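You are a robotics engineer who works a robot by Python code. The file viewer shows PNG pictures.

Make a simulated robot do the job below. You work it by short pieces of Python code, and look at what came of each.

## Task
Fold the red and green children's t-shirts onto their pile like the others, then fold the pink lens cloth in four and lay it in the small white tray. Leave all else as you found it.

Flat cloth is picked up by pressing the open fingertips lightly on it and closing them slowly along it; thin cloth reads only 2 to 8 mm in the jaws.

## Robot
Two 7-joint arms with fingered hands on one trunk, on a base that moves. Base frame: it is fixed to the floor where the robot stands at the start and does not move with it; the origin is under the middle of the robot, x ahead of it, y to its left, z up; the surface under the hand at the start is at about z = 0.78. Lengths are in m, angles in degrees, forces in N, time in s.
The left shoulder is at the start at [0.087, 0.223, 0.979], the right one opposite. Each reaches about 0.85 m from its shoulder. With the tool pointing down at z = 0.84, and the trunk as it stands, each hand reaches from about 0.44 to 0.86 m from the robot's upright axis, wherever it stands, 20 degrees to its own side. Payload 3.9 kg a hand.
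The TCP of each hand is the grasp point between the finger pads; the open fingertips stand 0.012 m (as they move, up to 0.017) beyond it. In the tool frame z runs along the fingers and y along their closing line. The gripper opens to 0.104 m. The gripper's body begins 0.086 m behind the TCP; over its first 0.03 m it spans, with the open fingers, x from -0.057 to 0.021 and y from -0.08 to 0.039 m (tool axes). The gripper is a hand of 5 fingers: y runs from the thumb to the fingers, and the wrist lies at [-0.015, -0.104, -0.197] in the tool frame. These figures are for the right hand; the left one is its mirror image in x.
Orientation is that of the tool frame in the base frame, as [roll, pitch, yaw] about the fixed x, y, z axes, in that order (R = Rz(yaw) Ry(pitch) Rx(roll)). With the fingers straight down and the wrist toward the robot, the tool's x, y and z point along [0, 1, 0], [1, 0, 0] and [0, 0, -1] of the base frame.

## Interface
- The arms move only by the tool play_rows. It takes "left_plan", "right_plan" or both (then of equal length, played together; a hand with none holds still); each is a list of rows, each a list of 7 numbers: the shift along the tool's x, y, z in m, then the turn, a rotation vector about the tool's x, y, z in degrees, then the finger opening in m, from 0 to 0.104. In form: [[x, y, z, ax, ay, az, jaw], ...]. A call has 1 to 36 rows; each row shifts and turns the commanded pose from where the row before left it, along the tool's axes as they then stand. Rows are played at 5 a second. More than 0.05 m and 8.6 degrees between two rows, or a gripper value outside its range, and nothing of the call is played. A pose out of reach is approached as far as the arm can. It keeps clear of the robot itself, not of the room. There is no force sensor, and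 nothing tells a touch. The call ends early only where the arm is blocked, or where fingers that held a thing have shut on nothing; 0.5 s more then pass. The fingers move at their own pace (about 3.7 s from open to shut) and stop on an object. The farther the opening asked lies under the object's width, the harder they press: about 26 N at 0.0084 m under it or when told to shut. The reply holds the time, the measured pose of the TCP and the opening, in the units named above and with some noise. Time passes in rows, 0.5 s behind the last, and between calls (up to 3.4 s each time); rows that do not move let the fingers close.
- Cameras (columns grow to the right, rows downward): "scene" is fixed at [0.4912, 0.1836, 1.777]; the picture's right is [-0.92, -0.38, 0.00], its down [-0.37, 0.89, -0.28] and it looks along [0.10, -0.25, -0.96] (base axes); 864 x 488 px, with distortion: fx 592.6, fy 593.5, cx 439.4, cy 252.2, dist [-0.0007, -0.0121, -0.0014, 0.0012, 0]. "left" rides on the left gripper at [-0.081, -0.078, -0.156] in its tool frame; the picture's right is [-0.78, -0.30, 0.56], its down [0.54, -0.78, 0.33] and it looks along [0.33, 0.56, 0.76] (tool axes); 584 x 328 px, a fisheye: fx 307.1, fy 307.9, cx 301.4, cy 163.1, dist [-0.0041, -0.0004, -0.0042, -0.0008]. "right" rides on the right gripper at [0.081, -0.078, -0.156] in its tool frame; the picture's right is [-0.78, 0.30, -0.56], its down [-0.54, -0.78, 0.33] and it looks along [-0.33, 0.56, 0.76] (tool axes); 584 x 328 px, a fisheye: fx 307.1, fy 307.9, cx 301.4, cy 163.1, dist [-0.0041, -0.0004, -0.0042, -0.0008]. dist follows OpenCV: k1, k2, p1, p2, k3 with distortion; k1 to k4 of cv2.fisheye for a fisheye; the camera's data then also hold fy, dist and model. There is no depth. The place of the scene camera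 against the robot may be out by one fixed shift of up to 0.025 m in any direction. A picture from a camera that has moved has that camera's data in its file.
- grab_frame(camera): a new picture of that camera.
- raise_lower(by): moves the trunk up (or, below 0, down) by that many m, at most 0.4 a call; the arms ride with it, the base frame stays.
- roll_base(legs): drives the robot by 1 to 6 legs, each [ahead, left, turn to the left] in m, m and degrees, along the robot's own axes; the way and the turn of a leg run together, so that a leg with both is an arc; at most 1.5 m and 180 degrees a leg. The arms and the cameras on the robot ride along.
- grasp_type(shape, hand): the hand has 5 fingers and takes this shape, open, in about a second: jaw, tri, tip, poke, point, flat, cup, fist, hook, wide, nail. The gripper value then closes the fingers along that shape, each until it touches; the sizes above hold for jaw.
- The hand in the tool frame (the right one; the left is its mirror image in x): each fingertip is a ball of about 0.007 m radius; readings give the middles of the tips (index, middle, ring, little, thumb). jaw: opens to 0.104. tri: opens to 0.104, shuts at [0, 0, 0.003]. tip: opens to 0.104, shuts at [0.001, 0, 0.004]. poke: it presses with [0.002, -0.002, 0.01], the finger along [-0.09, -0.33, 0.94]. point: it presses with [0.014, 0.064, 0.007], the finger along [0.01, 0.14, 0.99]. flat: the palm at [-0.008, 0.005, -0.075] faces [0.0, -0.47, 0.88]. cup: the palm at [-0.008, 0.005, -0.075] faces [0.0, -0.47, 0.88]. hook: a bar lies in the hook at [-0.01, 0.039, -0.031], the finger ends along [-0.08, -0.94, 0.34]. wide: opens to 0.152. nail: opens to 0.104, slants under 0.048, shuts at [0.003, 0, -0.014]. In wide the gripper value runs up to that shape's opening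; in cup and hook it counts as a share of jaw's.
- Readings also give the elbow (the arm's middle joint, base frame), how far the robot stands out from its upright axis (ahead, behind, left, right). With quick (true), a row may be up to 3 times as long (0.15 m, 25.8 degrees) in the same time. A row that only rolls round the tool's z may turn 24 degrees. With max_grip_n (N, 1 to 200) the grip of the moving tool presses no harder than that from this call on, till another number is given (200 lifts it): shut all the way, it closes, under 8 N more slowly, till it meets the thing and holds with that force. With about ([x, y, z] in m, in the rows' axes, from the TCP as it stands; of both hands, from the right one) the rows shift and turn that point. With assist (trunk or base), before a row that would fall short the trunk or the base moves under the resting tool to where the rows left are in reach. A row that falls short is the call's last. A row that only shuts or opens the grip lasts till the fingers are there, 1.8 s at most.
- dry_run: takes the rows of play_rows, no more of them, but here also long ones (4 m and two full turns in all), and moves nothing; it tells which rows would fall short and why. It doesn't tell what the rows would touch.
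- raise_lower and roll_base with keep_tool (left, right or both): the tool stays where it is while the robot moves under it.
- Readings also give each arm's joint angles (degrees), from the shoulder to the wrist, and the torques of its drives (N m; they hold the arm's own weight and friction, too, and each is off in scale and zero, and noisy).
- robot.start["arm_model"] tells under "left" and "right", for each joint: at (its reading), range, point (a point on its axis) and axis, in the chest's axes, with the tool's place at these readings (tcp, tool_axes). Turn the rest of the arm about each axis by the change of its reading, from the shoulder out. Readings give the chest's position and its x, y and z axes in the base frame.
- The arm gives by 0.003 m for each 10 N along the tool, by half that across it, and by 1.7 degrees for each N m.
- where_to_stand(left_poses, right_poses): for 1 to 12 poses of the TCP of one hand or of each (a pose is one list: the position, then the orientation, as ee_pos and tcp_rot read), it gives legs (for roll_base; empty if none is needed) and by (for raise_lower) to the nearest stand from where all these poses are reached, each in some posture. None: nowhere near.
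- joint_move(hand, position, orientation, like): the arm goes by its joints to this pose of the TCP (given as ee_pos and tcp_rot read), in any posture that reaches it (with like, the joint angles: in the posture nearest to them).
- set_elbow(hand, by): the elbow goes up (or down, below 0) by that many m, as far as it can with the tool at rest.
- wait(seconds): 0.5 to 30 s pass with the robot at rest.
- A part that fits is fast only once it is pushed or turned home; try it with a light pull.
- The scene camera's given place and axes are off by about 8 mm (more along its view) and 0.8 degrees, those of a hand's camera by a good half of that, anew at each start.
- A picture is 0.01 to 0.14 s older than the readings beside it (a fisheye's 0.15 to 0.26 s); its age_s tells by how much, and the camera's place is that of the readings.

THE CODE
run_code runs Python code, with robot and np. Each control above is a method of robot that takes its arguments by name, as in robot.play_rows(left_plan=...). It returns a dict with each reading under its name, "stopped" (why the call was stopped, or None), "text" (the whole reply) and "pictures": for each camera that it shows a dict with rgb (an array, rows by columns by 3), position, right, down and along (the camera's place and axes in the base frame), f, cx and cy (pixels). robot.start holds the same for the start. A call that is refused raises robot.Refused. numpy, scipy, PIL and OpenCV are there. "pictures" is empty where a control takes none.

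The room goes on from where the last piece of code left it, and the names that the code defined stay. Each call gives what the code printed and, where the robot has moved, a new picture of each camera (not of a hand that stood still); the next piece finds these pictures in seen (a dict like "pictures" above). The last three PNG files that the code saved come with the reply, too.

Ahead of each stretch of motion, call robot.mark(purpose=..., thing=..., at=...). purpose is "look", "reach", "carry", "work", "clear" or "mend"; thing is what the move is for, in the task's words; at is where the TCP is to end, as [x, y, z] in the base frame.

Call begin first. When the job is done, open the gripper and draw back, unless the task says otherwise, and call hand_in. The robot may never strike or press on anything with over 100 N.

Request:
begin()

```text
The code runs in /workdir/runs/start0.
t: 0.0
left_ee_pos: [0.4723, 0.1711, 0.9893]
left_tcp_rot: [-179.9, 0.0, 90.0]
left_opening: 0.1037
left_shape: jaw
left_fingertips: [[-0.006, 0.0568, 0.0031], [0.0111, 0.0589, 0.004], [0.0284, 0.0603, 0.0005], [0.0433, 0.0578, -0.0188], [0.0004, -0.0586, 0.0025]]
left_joint angles: [131.8, 49.6, -77.2, 120.0, 86.1, -97.3, 69.3]
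left_joint torques: [9.55, -3.66, 4.57, -2.26, -0.57, 0.19, 0.01]
left_elbow: [0.288, 0.46, 1.083]
right_ee_pos: [0.5296, -0.2619, 0.9566]
right_tcp_rot: [-179.9, 0.2, 89.9]
right_opening: 0.1037
right_shape: jaw
right_fingertips: [[0.0057, 0.058, 0.0035], [-0.0109, 0.0591, 0.0044], [-0.0282, 0.0584, -0.0001], [-0.0418, 0.0562, -0.0196], [-0.0002, -0.0595, 0.0021]]
right_joint angles: [109.1, 57.6, -59.4, 112.6, -105.7, 97.9, -130.9]
right_joint torques: [14.65, -0.66, 9.11, -0.6, -0.78, -0.28, -0.16]
right_elbow: [0.276, -0.49, 1.001]
trunk travel left (down, up): [-0.114, 0.277]
robot x, y, heading: [0.0001, -0.0035, -0.0]
stands out: [0.61, 0.44, 0.53, 0.57]
chest position: [0.0503, -0.0003, 0.989]
chest axes: [[0.9626, 0.0001, -0.2711], [0.0, 1.0, 0.0003], [0.2711, -0.0003, 0.9626]]
at 0 s; pictures: scene, right, left
```

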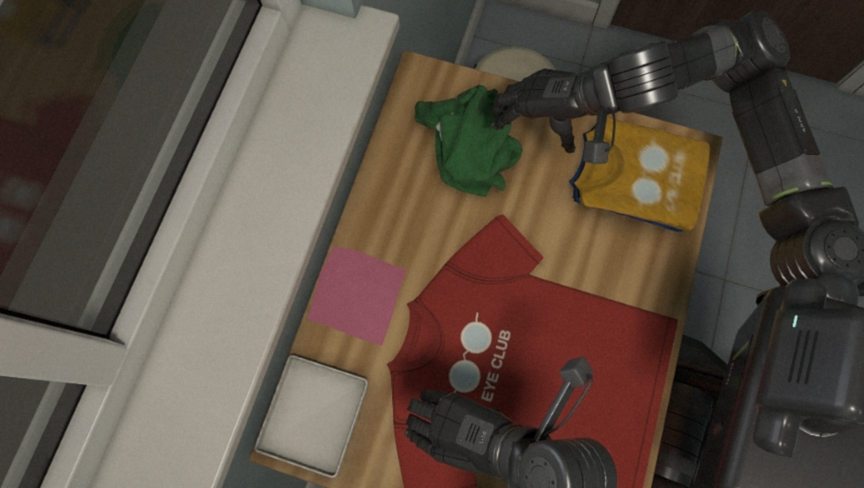

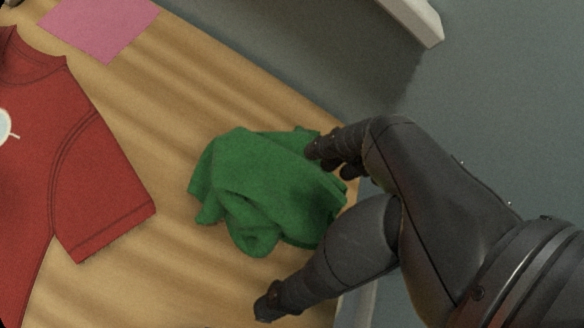

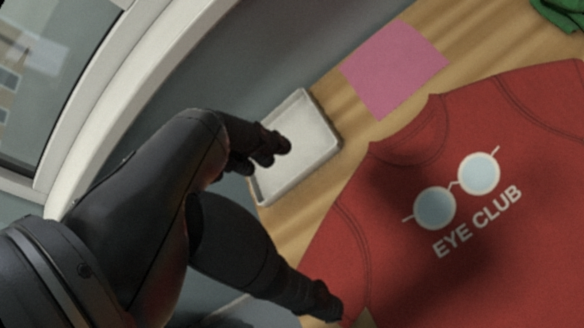

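```python
import numpy as np, cv2, json
from PIL import Image
from scipy.spatial.transform import Rotation as Rot
S=robot.start
print(S.keys())
for k,v in S['pictures'].items():
    print(k,{a:(b if a!='rgb' else b.shape) for a,b in v.items()})
print(json.dumps(S['arm_model'],default=lambda o:np.array(o).tolist())[:4000])
import os
print(os.listdir('.'))
```

```text
dict_keys(['stopped', 'text', 't', 'left_ee_pos', 'left_tcp_rot', 'left_opening', 'left_shape', 'left_fingertips', 'left_joint angles', 'left_joint torques', 'left_elbow', 'right_ee_pos', 'right_tcp_rot', 'right_opening', 'right_shape', 'right_fingertips', 'right_joint angles', 'right_joint torques', 'right_elbow', 'trunk travel left (down, up)', 'robot x, y, heading', 'stands out', 'chest position', 'chest axes', 'pictures', 'arm_model'])
scene {'position': array([0.4912, 0.1836, 1.777 ]), 'right': array([-0.9249, -0.3801,  0.    ]), 'down': array([-0.3654,  0.8892, -0.2752]), 'along': array([ 0.1046, -0.2545, -0.9614]), 'f': 592.6, 'cx': 439.4, 'cy': 252.2, 'fy': 593.5, 'dist': array([-0.0007, -0.0121, -0.0014,  0.0012,  0.    ]), 'model': 'radial', 'age_s': 0.073, 'rgb': (488, 864, 3)}
right {'position': array([ 0.4532, -0.1793,  1.1124]), 'right': array([ 0.2956, -0.7747,  0.559 ]), 'down': array([-0.7781, -0.5348, -0.3295]), 'along': array([ 0.5542, -0.3375, -0.7609]), 'f': 307.1, 'cx': 301.4, 'cy': 163.1, 'fy': 307.9, 'dist': array([-0.0041, -0.0004, -0.0042, -0.0008]), 'model': 'fisheye', 'age_s': 0.233, 'rgb': (328, 584, 3)}
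left {'position': array([0.3946, 0.0902, 1.1458]), 'right': array([-0.2968, -0.7753, -0.5576]), 'down': array([-0.7771,  0.5354, -0.3308]), 'along': array([ 0.555 ,  0.3351, -0.7613]), 'f': 307.1, 'cx': 301.4, 'cy': 163.1, 'fy': 307.9, 'dist': array([-0.0041, -0.0004, -0.0042, -0.0008]), 'model': 'fisheye', 'age_s': 0.218, 'rgb': (328, 584, 3)}
{"left": {"at": [131.82, 49.65, -77.25, 119.98, 86.12, -97.34, 69.29], "range": [[-66.0, 170.0], [-23.0, 147.0], [-147.0, 147.0], [2.0, 144.0], [-164.0, 164.0], [-115.0, 115.0], [-172.0, 172.0]], "point": [[0.0376, 0.1539, 0.0001], [0.0376, 0.2234, 0.0001], [0.0849, 0.2983, 0.0426], [0.2034, 0.4604, 0.155], [0.2265, 0.3775, 0.2037], [0.2492, 0.1868, 0.277], [0.293, 0.1868, 0.2437]], "axis": [[-0.0001, -1.0, 0.0003], [-0.6685, 0.0003, 0.7437], [-0.4816, -0.7621, -0.4326], [0.7771, -0.1432, -0.6129], [-0.1102, 0.9277, -0.3566], [-0.5657, -0.3536, -0.745], [-0.7964, 0.0001, 0.6047]], "slides": [false, false, false, false, false, false, false], "tcp": [0.4034, 0.1717, 0.1156], "tool_axes": [[0.0001, 1.0, 0.0], [0.9623, -0.0001, 0.2721], [0.2721, 0.0, -0.9623]]}, "right": {"at": [109.07, 57.6, -59.44, 112.59, -105.69, 97.89, -130.88], "range": [[-66.0, 170.0], [-23.0, 147.0], [-147.0, 147.0], [2.0, 144.0], [-164.0, 164.0], [-115.0, 115.0], [-172.0, 172.0]], "point": [[0.0375, -0.1532, 0.0002], [0.0375, -0.2227, 0.0002], [0.0872, -0.3057, 0.0176], [0.2137, -0.4901, 0.0725], [0.2546, -0.4295, 0.1389], [0.3132, -0.2752, 0.2615], [0.357, -0.2755, 0.2283]], "axis": [[-0.0001, -1.0, 0.0003], [0.329, -0.0003, -0.9443], [0.5059, -0.8443, 0.1766], [-0.6887, -0.2722, 0.672], [0.2851, 0.7505, 0.5962], [-0.4555, 0.6534, -0.6047], [0.7962, -0.0048, -0.605]], "slides": [false, false, false, false, false, false, false], "tcp": [0.4674, -0.2613, 0.1],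 "tool_axes": [[0.003, 1.0, -0.004], [0.9624, -0.0018, 0.2718], [0.2718, -0.0047, -0.9623]]}}
['now.json', '.link', '.new', '.mark', '.shown', 'printed.txt', 'pics']
at 0 s; pictures: none, as the robot has not moved
```

```python
def proj(cam,P):
    P=np.asarray(P,float); sh=P.shape[:-1]; P=P.reshape(-1,3)
    Rm=np.array([cam['right'],cam['down'],cam['along']])
    Q=(P-cam['position'])@Rm.T
    d=cam['dist']
    if cam['model']=='fisheye':
        r=np.hypot(Q[:,0],Q[:,1])+1e-12; th=np.arctan2(r,Q[:,2])
        td=th*(1+d[0]*th**2+d[1]*th**4+d[2]*th**6+d[3]*th**8)
        x=td*Q[:,0]/r; y=td*Q[:,1]/r
        bad=th>1.35
    else:
        a=Q[:,0]/Q[:,2]; b=Q[:,1]/Q[:,2]; r2=a*a+b*b
        k=1+d[0]*r2+d[1]*r2**2+d[4]*r2**3
        x=a*k+2*d[2]*a*b+d[3]*(r2+2*a*a); y=b*k+d[2]*(r2+2*b*b)+2*d[3]*a*b
        bad=(Q[:,2]<=0)|(r2>2)
    uv=np.stack([cam['f']*x+cam['cx'],cam['fy']*y+cam['cy']],-1)
    uv[bad]=-1000
    return uv.reshape(*sh,2)
def ray(cam,uv):
    uv=np.asarray(uv,float).reshape(-1,1,2)
    K=np.array([[cam['f'],0,cam['cx']],[0,cam['fy'],cam['cy']],[0,0,1]])
    if cam['model']=='fisheye':
        n=cv2.fisheye.undistortPoints(uv,K,np.array(cam['dist'],float)).reshape(-1,2)
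    else:
        n=cv2.undistortPoints(uv,K,np.array(cam['dist'],float)).reshape(-1,2)
    Rm=np.array([cam['right'],cam['down'],cam['along']])
    D=np.c_[n,np.ones(len(n))]@Rm
    return D/np.linalg.norm(D,axis=1,keepdims=True)
def back(cam,uv,z=0.78):
    D=ray(cam,uv); t=(z-cam['position'][2])/D[:,2]
    return cam['position']+D*t[:,None]
def tri(*pairs):
    A=np.zeros((3,3));b=np.zeros(3)
    for cam,uv in pairs:
        d=ray(cam,uv)[0];M=np.eye(3)-np.outer(d,d);A+=M;b+=M@cam['position']
    p=np.linalg.solve(A,b)
    return p,[np.round(proj(c,p)-uv,1) for c,uv in pairs]
def top(cam,z=0.78,xr=(0.15,0.95),yr=(-0.6,0.6),res=0.001,grid=0.05,gain=1.3,name=None):
    xs=np.arange(xr[1],xr[0],-res); ys=np.arange(yr[1],yr[0],-res)
    Y,X=np.meshgrid(ys,xs)
    uv=proj(cam,np.stack([X,Y,np.full_like(X,z)],-1)).astype(np.float32)
    im=cv2.remap(cam['rgb'],uv[...,0],uv[...,1],cv2.INTER_CUBIC)
    im=np.clip(im.astype(float)*gain,0,255).astype(np.uint8)
    if grid:
        o=im.copy()
        for x in np.arange(np.ceil(xr[0]/grid)*grid,xr[1],grid):
            r=int(round((xr[1]-x)/res)); cv2.line(o,(0,r),(im.shape[1],r),(255,255,255),1)
        for y in np.arange(np.ceil(yr[0]/grid)*grid,yr[1],grid):
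            c=int(round((yr[1]-y)/res)); cv2.line(o,(c,0),(c,im.shape[0]),(255,255,255),1)
        im=cv2.addWeighted(im,0.78,o,0.22,0)
        for x in np.arange(np.ceil(xr[0]/grid)*grid,xr[1],grid):
            r=int(round((xr[1]-x)/res)); cv2.putText(im,'%.2f'%x,(2,r+4),0,0.4,(0,255,255),1,cv2.LINE_AA)
        for y in np.arange(np.ceil(yr[0]/grid)*grid,yr[1],grid):
            c=int(round((yr[1]-y)/res)); cv2.putText(im,'%.2f'%y,(c-17,12),0,0.36,(0,255,255),1,cv2.LINE_AA)
    if name: Image.fromarray(im).save(name)
    return im
def crop(cam,x0,y0,x1,y1,s=4,name='crop.png',gain=1.3):
    im=cv2.resize(cam['rgb'][y0:y1,x0:x1],None,fx=s,fy=s,interpolation=cv2.INTER_CUBIC)
    im=np.clip(im.astype(float)*gain,0,255).astype(np.uint8)
    Image.fromarray(im).save(name); return im
P0=S['pictures']
top(P0['scene'],name='t1.png');top(P0['left'],name='t2.png');top(P0['right'],name='t3.png')
```

```text
at 0 s; pictures: t1.png, t2.png, t3.png
```

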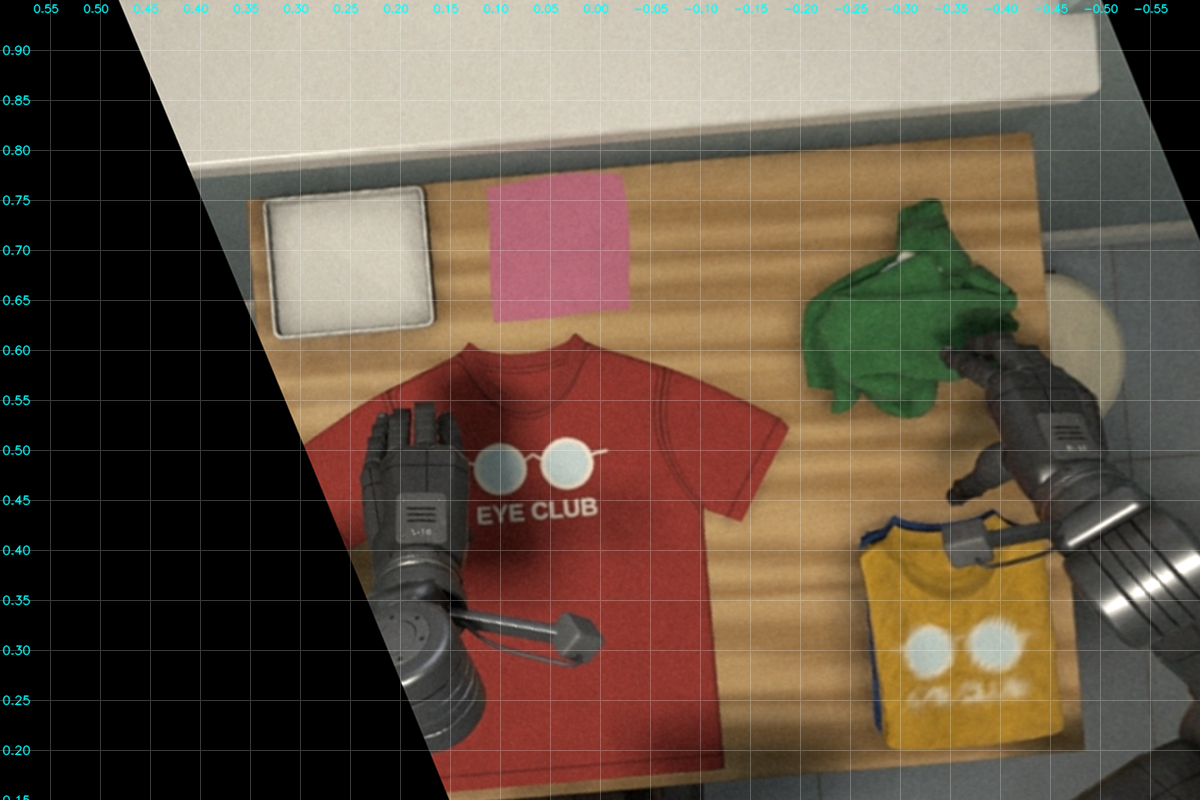

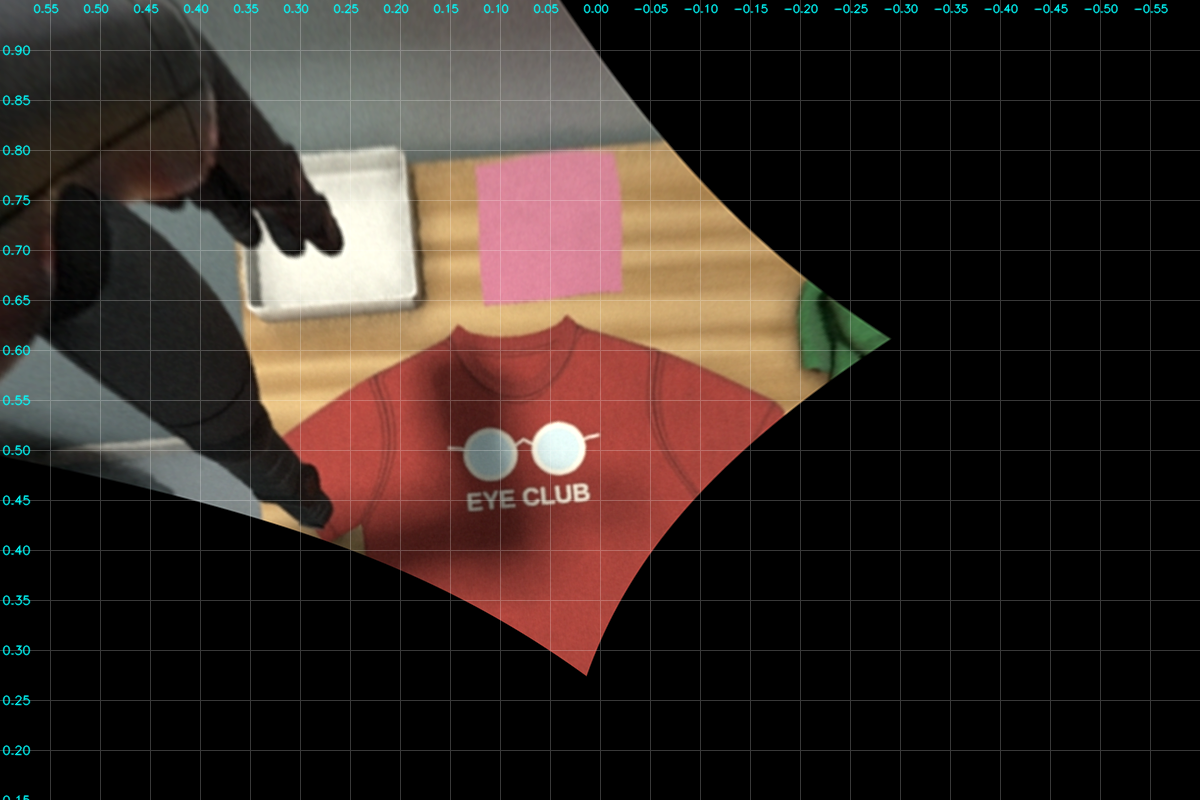

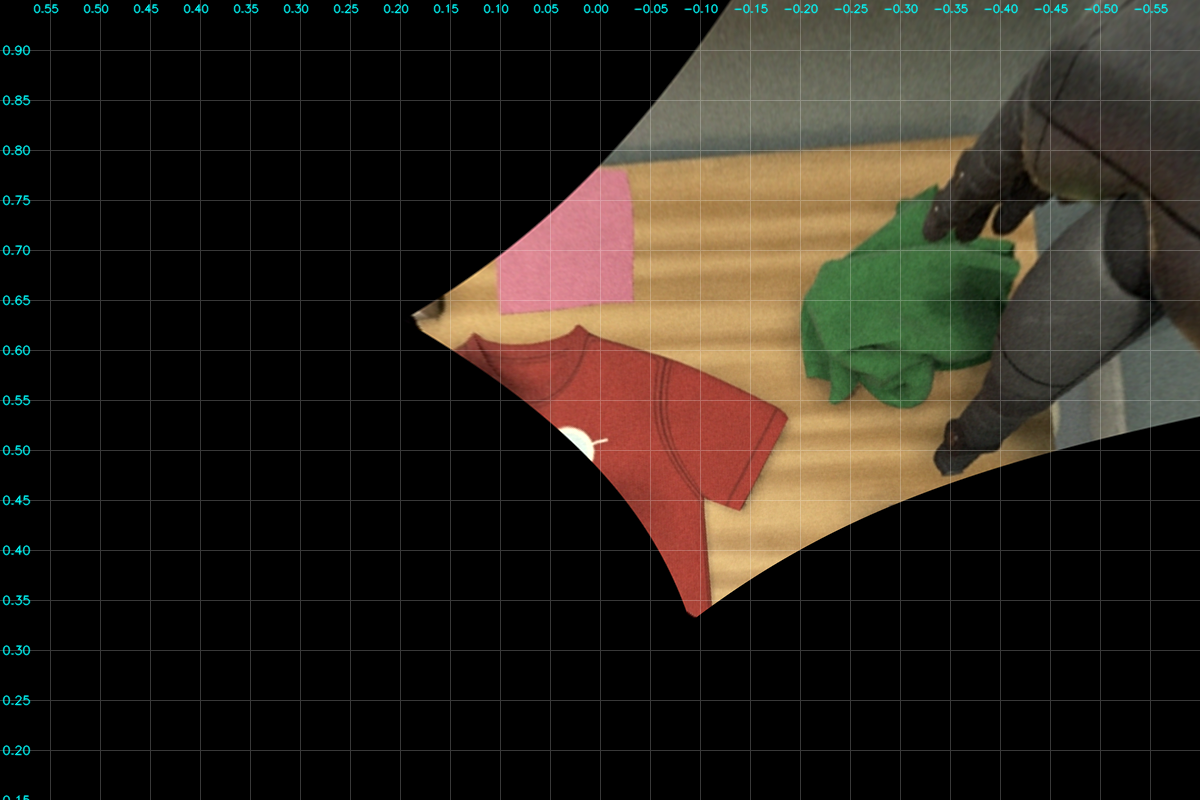

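```python
def avg(camname,n=6):
    ims=[];
    for i in range(n):
        r=robot.grab_frame(camera=camname); c=r['pictures'][camname]; ims.append(c['rgb'].astype(float))
    c=dict(c); c['rgb']=np.clip(np.mean(ims,0),0,255).astype(np.uint8); return c
A0={k:avg(k) for k in ['scene','left','right']}
crop(A0['scene'],550,100,740,250,6,'c1.png',1.5);crop(A0['scene'],400,60,550,210,6,'c2.png',1.8);crop(A0['right'],170,105,370,275,5,'c3.png',1.6)
```

```text
at 0 s; pictures: c1.png, c2.png, c3.png
```

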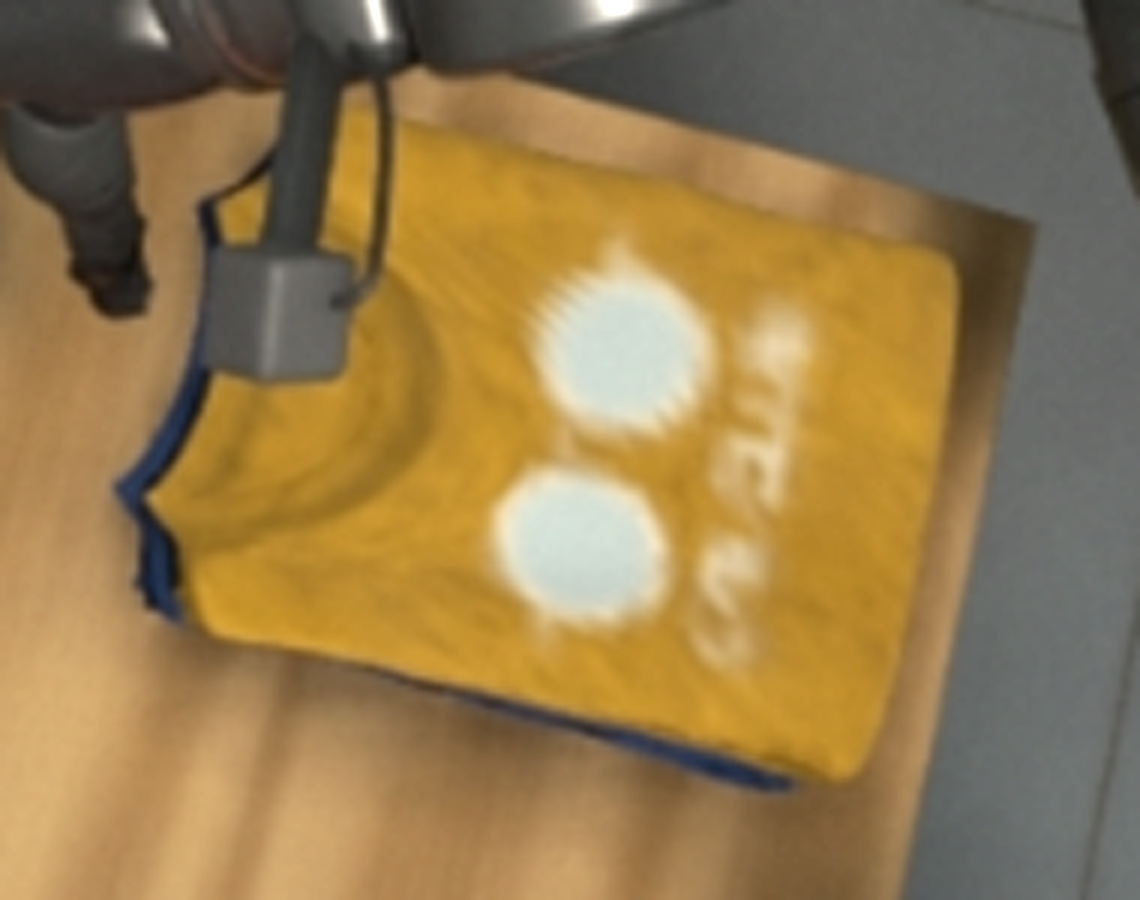

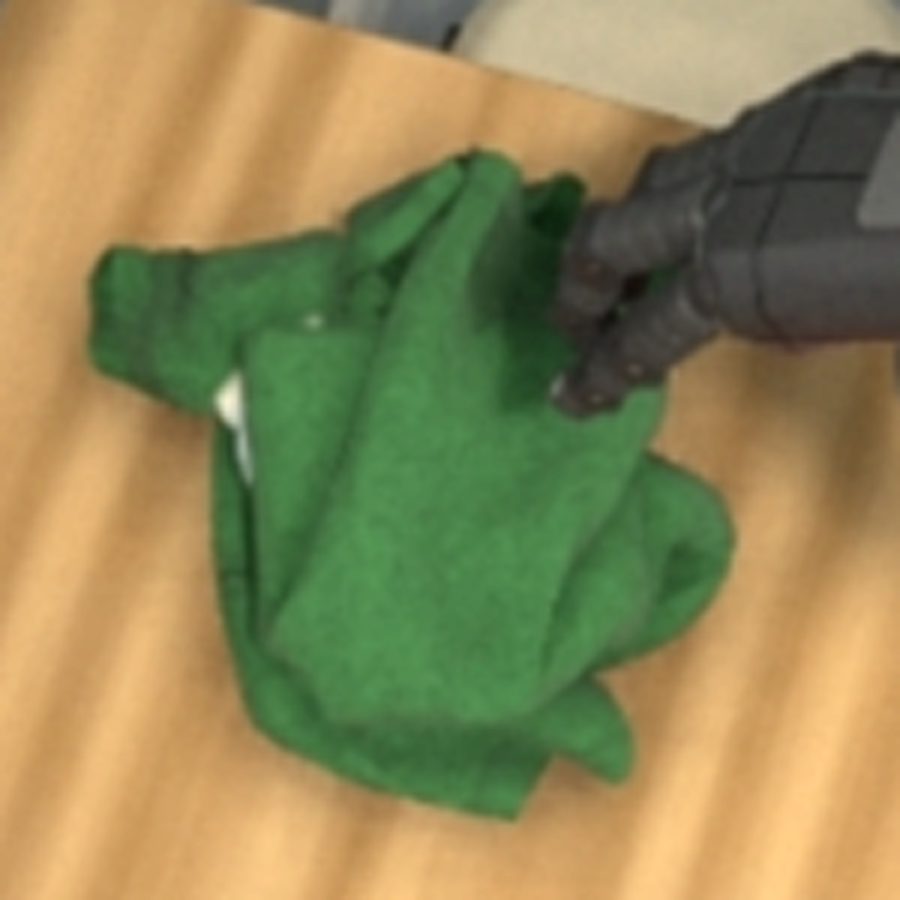

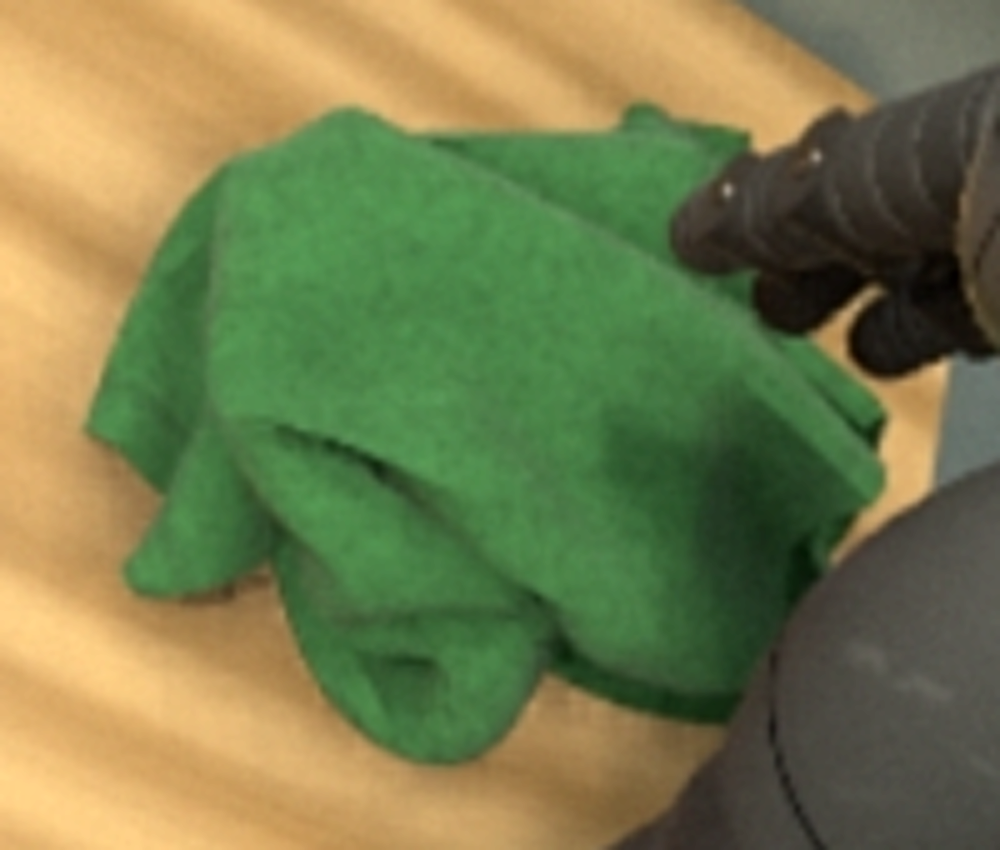

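```python
def cropg(cam,x0,y0,x1,y1,s=4,name='crop.png',gain=1.3,step=10,pts=None):
    im=cv2.resize(cam['rgb'][y0:y1,x0:x1],None,fx=s,fy=s,interpolation=cv2.INTER_CUBIC)
    im=np.clip(im.astype(float)*gain,0,255).astype(np.uint8)
    for x in range(int(np.ceil(x0/step)*step),x1,step):
        c=int((x-x0+0.5)*s); cv2.line(im,(c,0),(c,6),(0,255,255),1)
        if x%(2*step)==0: cv2.putText(im,str(x),(c-12,18),0,0.38,(0,255,255),1,cv2.LINE_AA)
    for y in range(int(np.ceil(y0/step)*step),y1,step):
        r=int((y-y0+0.5)*s); cv2.line(im,(0,r),(6,r),(0,255,255),1)
        if y%(2*step)==0: cv2.putText(im,str(y),(8,r+4),0,0.38,(0,255,255),1,cv2.LINE_AA)
    if pts is not None:
        for p in np.asarray(pts).reshape(-1,2):
            cv2.circle(im,(int((p[0]-x0+0.5)*s),int((p[1]-y0+0.5)*s)),3,(0,255,255),1)
    if name: Image.fromarray(im).save(name)
    return im
cropg(A0['scene'],240,190,560,488,4,'c1.png');cropg(A0['left'],230,0,584,328,3,'c2.png',1.1);cropg(A0['right'],0,0,460,328,3,'c3.png',1.1)
```

```text
at 0 s; pictures: c1.png, c2.png, c3.png
```

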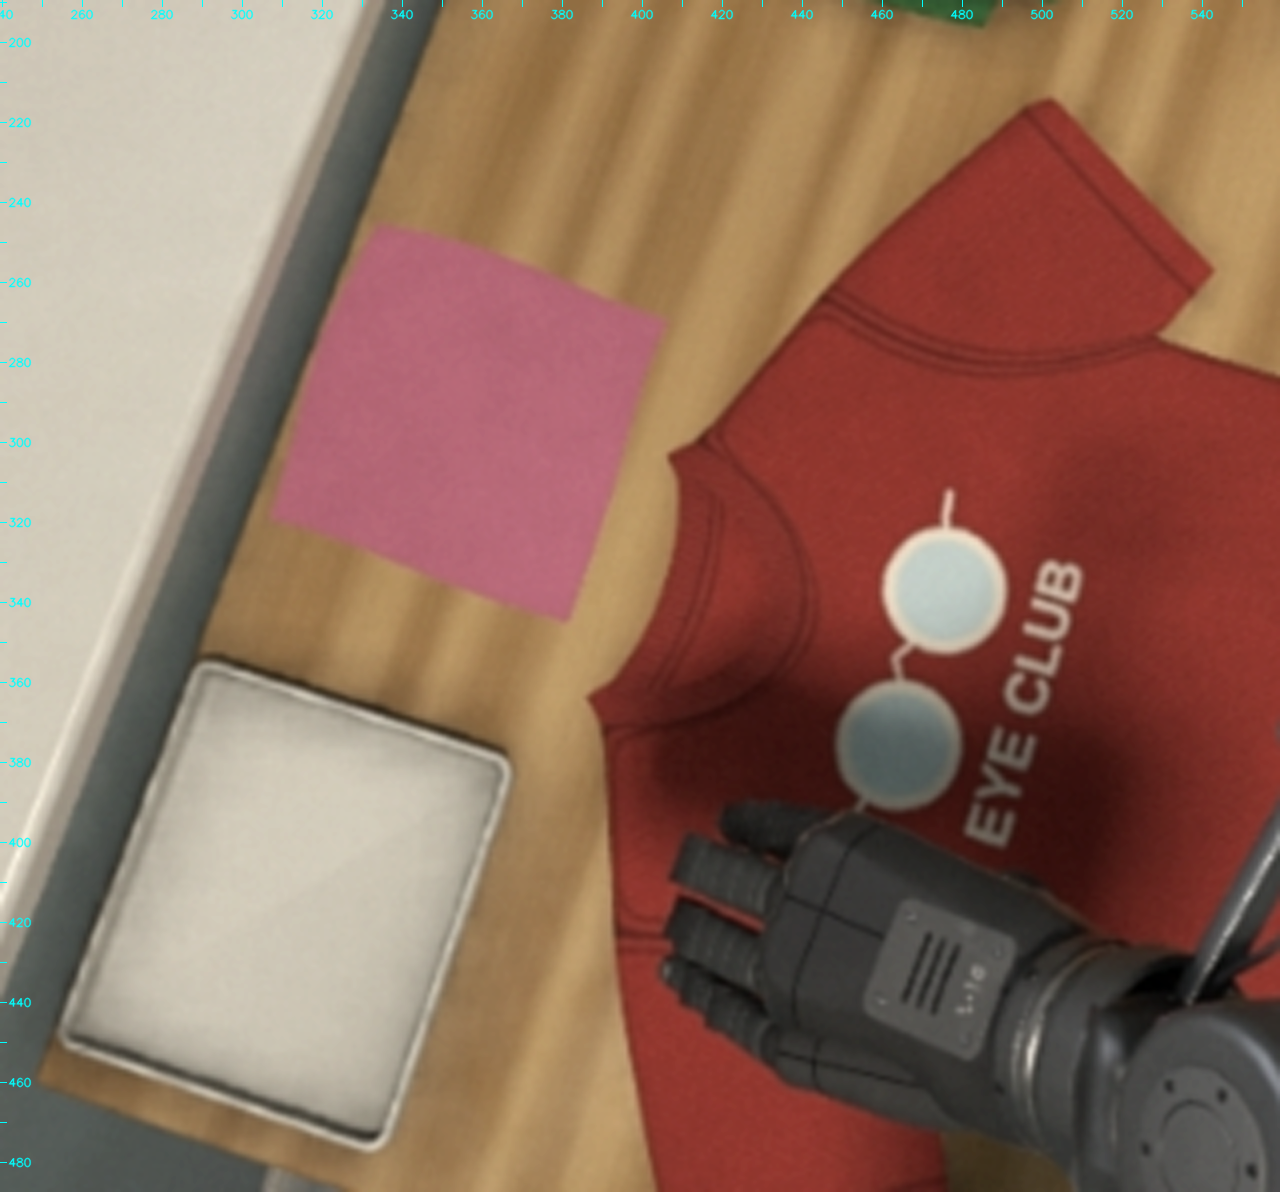

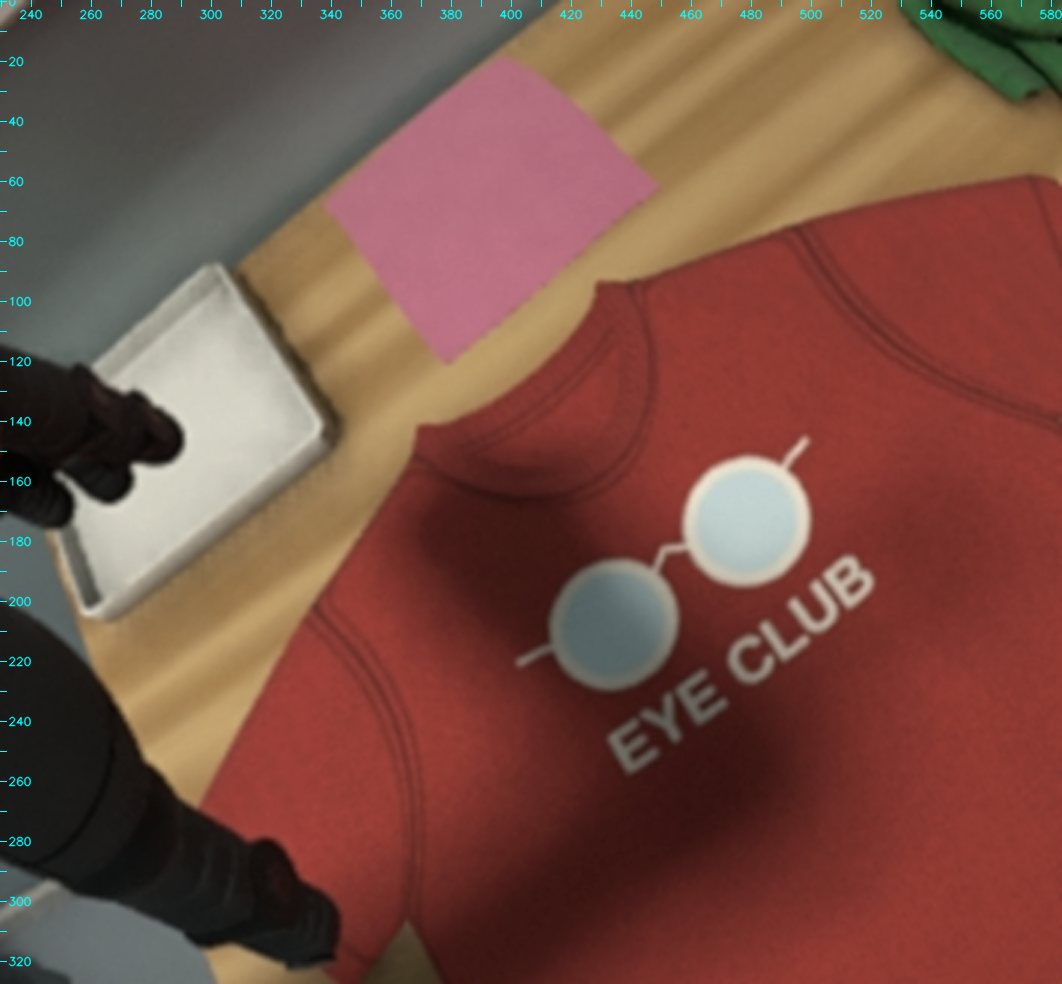

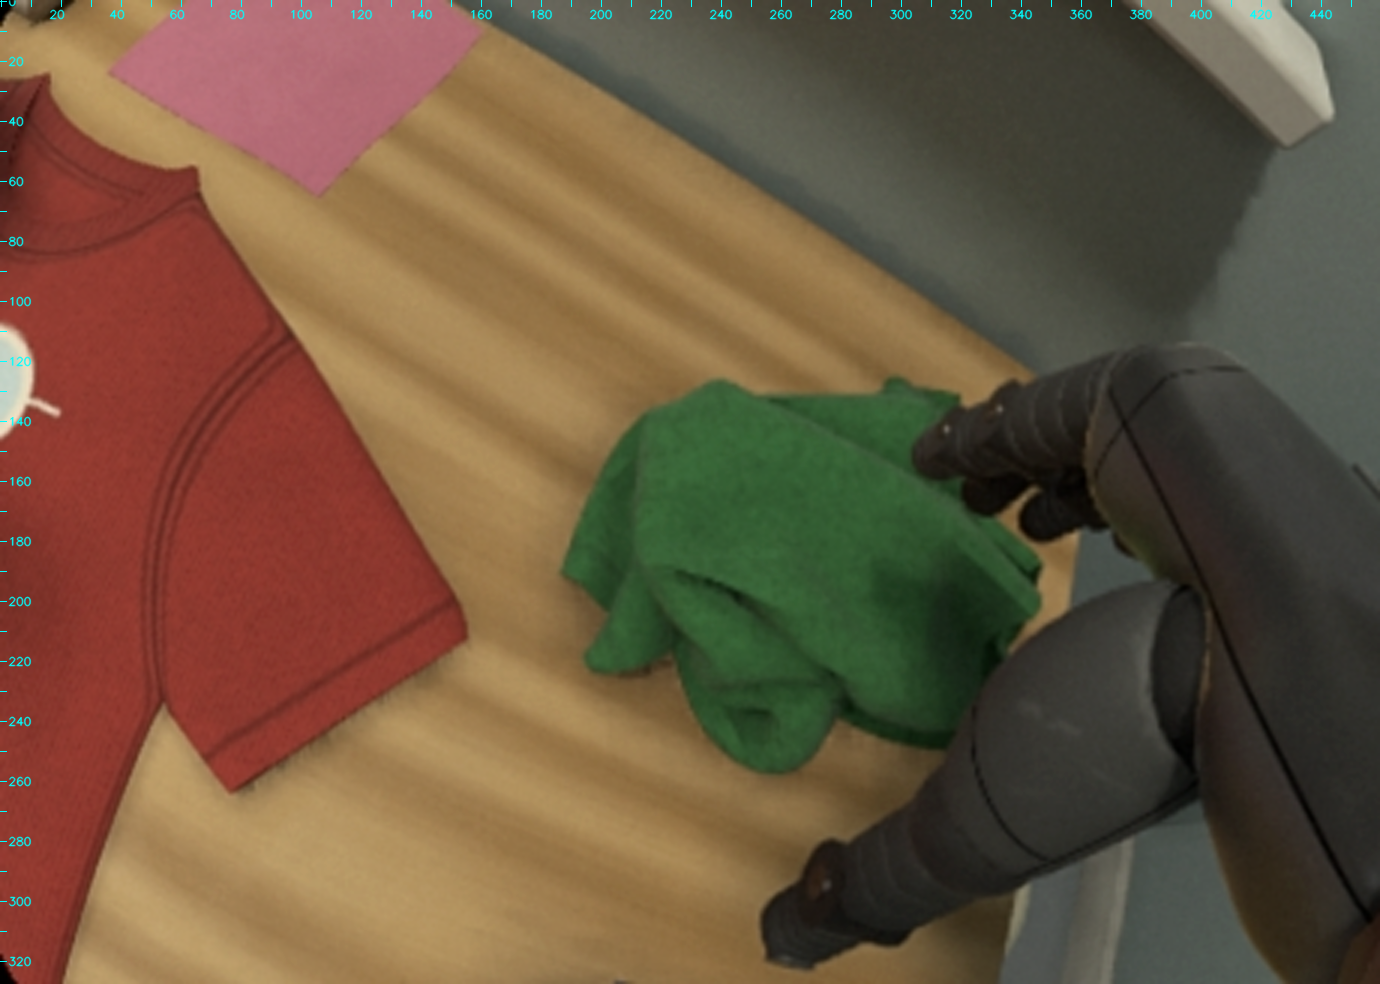

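```python
from scipy.optimize import least_squares
def Rm_(rpy): return Rot.from_euler('xyz',rpy,degrees=True).as_matrix()
def tips(st,h): return np.array(st[h+'_ee_pos'])+np.array(st[h+'_fingertips'])@Rm_(st[h+'_tcp_rot']).T
def adj(cam,d):
    # d: shift(3) & rotvec(3) in the camera's own axes
    c=dict(cam); M=np.array([cam['right'],cam['down'],cam['along']]).T
    U,_,V=np.linalg.svd(M); M=U@V
    c['position']=np.array(cam['position'])+M@d[:3]
    M=M@Rot.from_rotvec(d[3:]).as_matrix()
    c['right'],c['down'],c['along']=M.T
    return c
obs={'scene':dict(pfr=(333.5,245.5),pnr=(406.5,269.75),pnl=(381.75,345.5),pfl=(307.25,318.5),cr=(406.5,303.25),cl=(386,363.5),lr=(475.5,337.25),ll=(464,375.75),tr=(477,312),sl=(543,257),st=(502.75,214),ap=(529.25,273.75)),
'left':dict(pfr=(397.2,17.5),pnr=(449.5,61.5),pnl=(378.2,121.2),pfl=(337.2,67.2),cr=(428.5,93.5),cl=(368.5,141.5),lr=(478.5,173.2),ll=(434.2,207.5),tr=(498.8,145.5)),
'right':dict(pnr=(106.2,65.2),pnl=(35.5,23.8),cr=(65.2,55.2),cl=(16.2,23.8),tr=(19.5,137.2),st=(155.5,212.2),sl=(76.5,264.2),ap=(54.2,234.2))}
names=list(obs['scene'])
x0=np.r_[np.zeros(18),0.78,back(A0['scene'],[obs['scene'][n] for n in names])[:,:2].ravel()]
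def res(x):
    r=[]
    z=x[18]; pts=x[19:].reshape(-1,2)
    for i,k in enumerate(['scene','left','right']):
        c=adj(A0[k],x[6*i:6*i+6])
        for n,uv in obs[k].items():
            zz=z+(0.001 if n[0]=='p' else 0.003)
            r+=list((proj(c,np.r_[pts[names.index(n)],zz])-uv)/0.5)
        r+=list(x[6*i:6*i+3]/(0.014 if i==0 else 0.003))+list(x[6*i+3:6*i+6]/np.radians(0.5 if i==0 else 0.3))
    r.append((z-0.78)/0.01)
    return np.array(r)
o=least_squares(res,x0); x=o.x
cov=np.linalg.inv(o.jac.T@o.jac)
print('cost',o.cost,'z',x[18],np.sqrt(cov[18,18]))
for i in range(3): print(np.round(x[6*i:6*i+3],4),np.round(np.degrees(x[6*i+3:6*i+6]),2))
for n,p in zip(names,x[19:].reshape(-1,2)): print(n,np.round(p,4))
CAL={k:x[6*i:6*i+6].copy() for i,k in enumerate(['scene','left','right'])}
cs=adj(A0['scene'],CAL['scene'])
cropg(cs,470,60,630,180,7,'c1.png',2.0,pts=proj(cs,tips(S,'right')))
c=adj(A0['right'],CAL['right']);cropg(c,230,100,430,328,4,'c2.png',2.0,pts=proj(c,tips(S,'right')))
c=adj(A0['left'],CAL['left']);cropg(c,180,100,380,328,4,'c3.png',2.5,pts=proj(c,tips(S,'left')))
print('sill',tri((cs,(398.5,15)),(adj(A0['right'],CAL['right']),(438,18))))
```

```text
cost 10.213122043531065 z 0.7756607394803595 0.004903012513656957
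[-0.0071 -0.     -0.0108] [-0.02 -0.38  0.06]
[0.0038 0.0005 0.0036] [-0.1   0.28  0.34]
[ 0.0016 -0.0017 -0.0046] [ 0.47 -0.24  0.05]
pfr [ 0.7925 -0.0158]
pnr [ 0.6548 -0.0241]
pnl [0.6412 0.1134]
pfl [0.7789 0.1206]
cr [0.6302 0.0315]
cl [0.6216 0.1392]
lr [0.4986 0.0404]
ll [0.493  0.1075]
tr [ 5.123e-01 -2.000e-04]
sl [ 0.4401 -0.1357]
st [ 0.5348 -0.1842]
ap [ 0.4526 -0.0991]
sill (array([ 0.77795611, -0.3107958 ,  1.03985269]), [array([-2.8,  5.4]), array([7. , 3.2])])
at 0 s; pictures: c1.png, c2.png, c3.png
```

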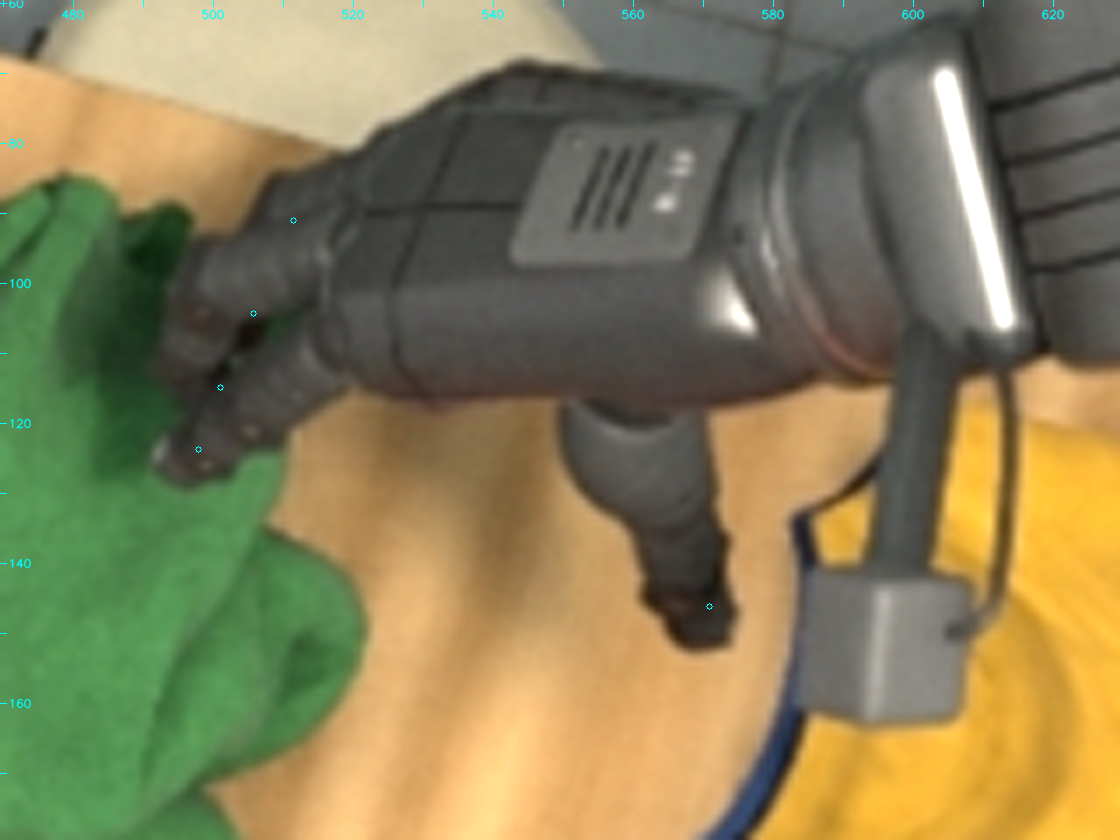

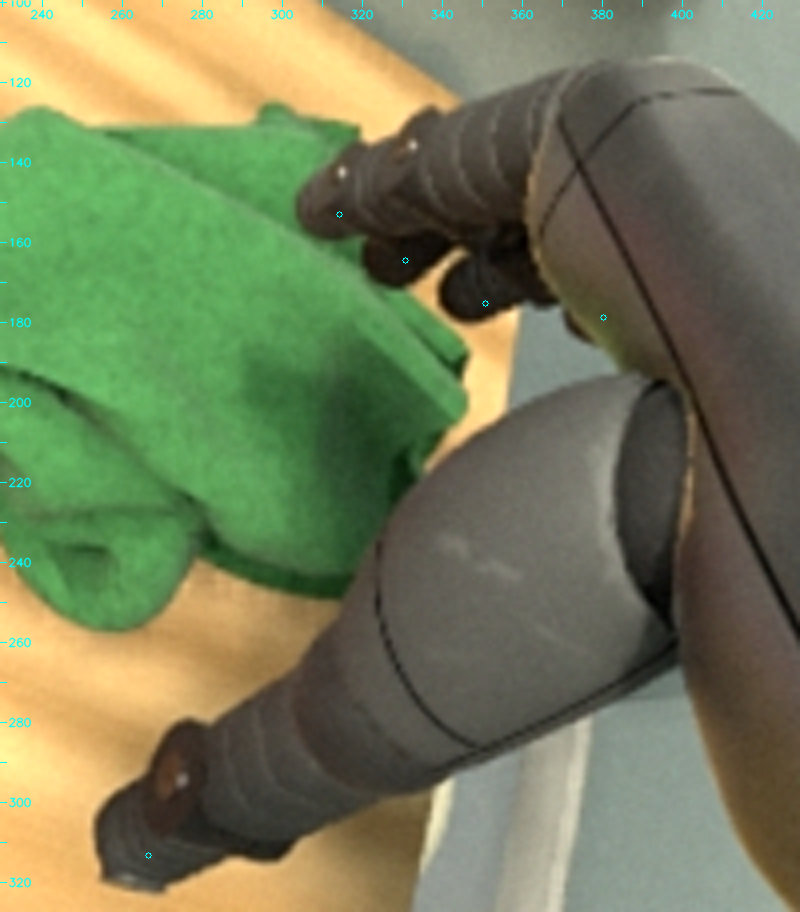

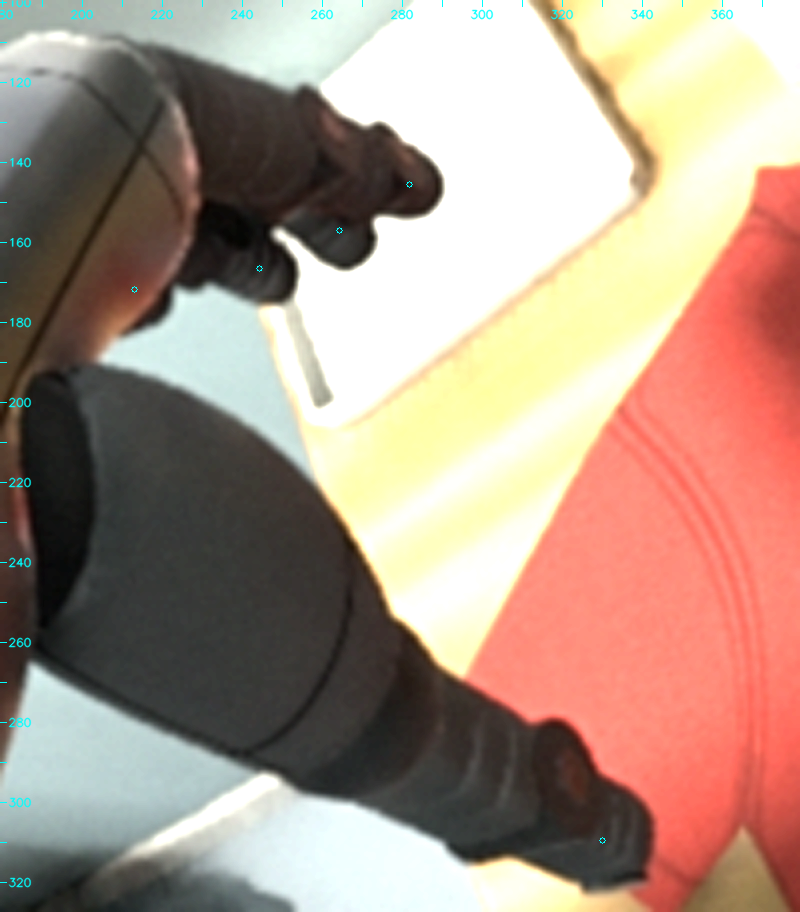

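```python
cr_=adj(A0['right'],CAL['right'])
print('sill top front corner',tri((cs,(399,15)),(cr_,(444.5,39))))
print(back(cs,[(399,15),(215,488),(300,270)],1.01))
ZT=0.776
print('table corners',back(cs,[(404,52),(722.5,137),(249,459.5),(645,487)],ZT))
print('hem R',back(cs,[(677,319),(640,487)],ZT))
AM=S['arm_model']
def fk(h,q,full=False):
    m=AM[h]; Rr=np.eye(3); t=np.zeros(3); pts=[];axs=[]
    for i in range(7):
        a=np.array(m['axis'][i]);a/=np.linalg.norm(a); p=np.array(m['point'][i])
        pts.append(Rr@p+t); axs.append(Rr@a)
        Ri=Rot.from_rotvec(a*np.radians(q[i]-m['at'][i])).as_matrix()
        t=Rr@(p-Ri@p)+t; Rr=Rr@Ri
    P=Rr@np.array(m['tcp'])+t; Rt=Rr@np.array(m['tool_axes']).T
    return (P,Rt,np.array(pts),np.array(axs)) if full else (P,Rt)
def chest(st): return np.array(st['chest position']),np.array(st['chest axes']).T
cp,cR=chest(S)
for h in ['left','right']:
    P,Rt,pts,axs=fk(h,S[h+'_joint angles'],True); print(cp+cR@P, np.round(cR@Rt,3)); print(np.round(cp+pts@cR.T,3))
cropg(cs,330,0,470,90,7,'c1.png',1.2)
for by in []: pass
r=robot.where_to_stand(left_poses=[[0.58,0.2,0.79,180,0,95],[0.19,0.17,0.79,180,0,95],[0.58,0.2,1.26,180,0,95]],right_poses=[[0.59,-0.05,0.79,180,0,95],[0.2,-0.08,0.79,180,0,95],[0.58,-0.05,1.26,180,0,95]])
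print(r['text'])
```

```text
sill top front corner (array([ 0.7832795 , -0.33133829,  1.0237247 ]), [array([-0.2,  0.4]), array([0.5, 0.3])])
[[ 0.78838055 -0.34148972  1.01      ]
 [ 0.72718208  0.36957848  1.01      ]
 [ 0.75157512  0.08040729  1.01      ]]
table corners [[ 0.83309783 -0.42678085  0.776     ]
 [ 0.20830734 -0.48314556  0.776     ]
 [ 0.76589591  0.36425784  0.776     ]
 [ 0.16216878  0.15967677  0.776     ]]
hem R [[ 0.19086706 -0.11996787  0.776     ]
 [ 0.16952171  0.1626955   0.776     ]]
[0.46992861 0.17085438 0.99111234] [[ 0.002  1.     0.002]
 [ 1.    -0.002 -0.   ]
 [-0.     0.002 -1.   ]]
[[0.087 0.154 0.979]
 [0.087 0.223 0.979]
 [0.144 0.298 1.007]
 [0.288 0.46  1.083]
 [0.324 0.377 1.124]
 [0.365 0.186 1.188]
 [0.398 0.186 1.144]]
[ 0.52732288 -0.26159808  0.95893467] [[ 0.002  1.     0.002]
 [ 1.    -0.002 -0.004]
 [-0.004  0.002 -1.   ]]
[[ 0.086 -0.153  0.979]
 [ 0.086 -0.223  0.979]
 [ 0.139 -0.306  0.982]
 [ 0.276 -0.49   1.001]
 [ 0.333 -0.43   1.054]
 [ 0.422 -0.276  1.156]
 [ 0.456 -0.276  1.112]]
legs: [[0.0, 0.0, 15.0]]
by: 0.2
at 0 s; pictures: scene, c1.png
```

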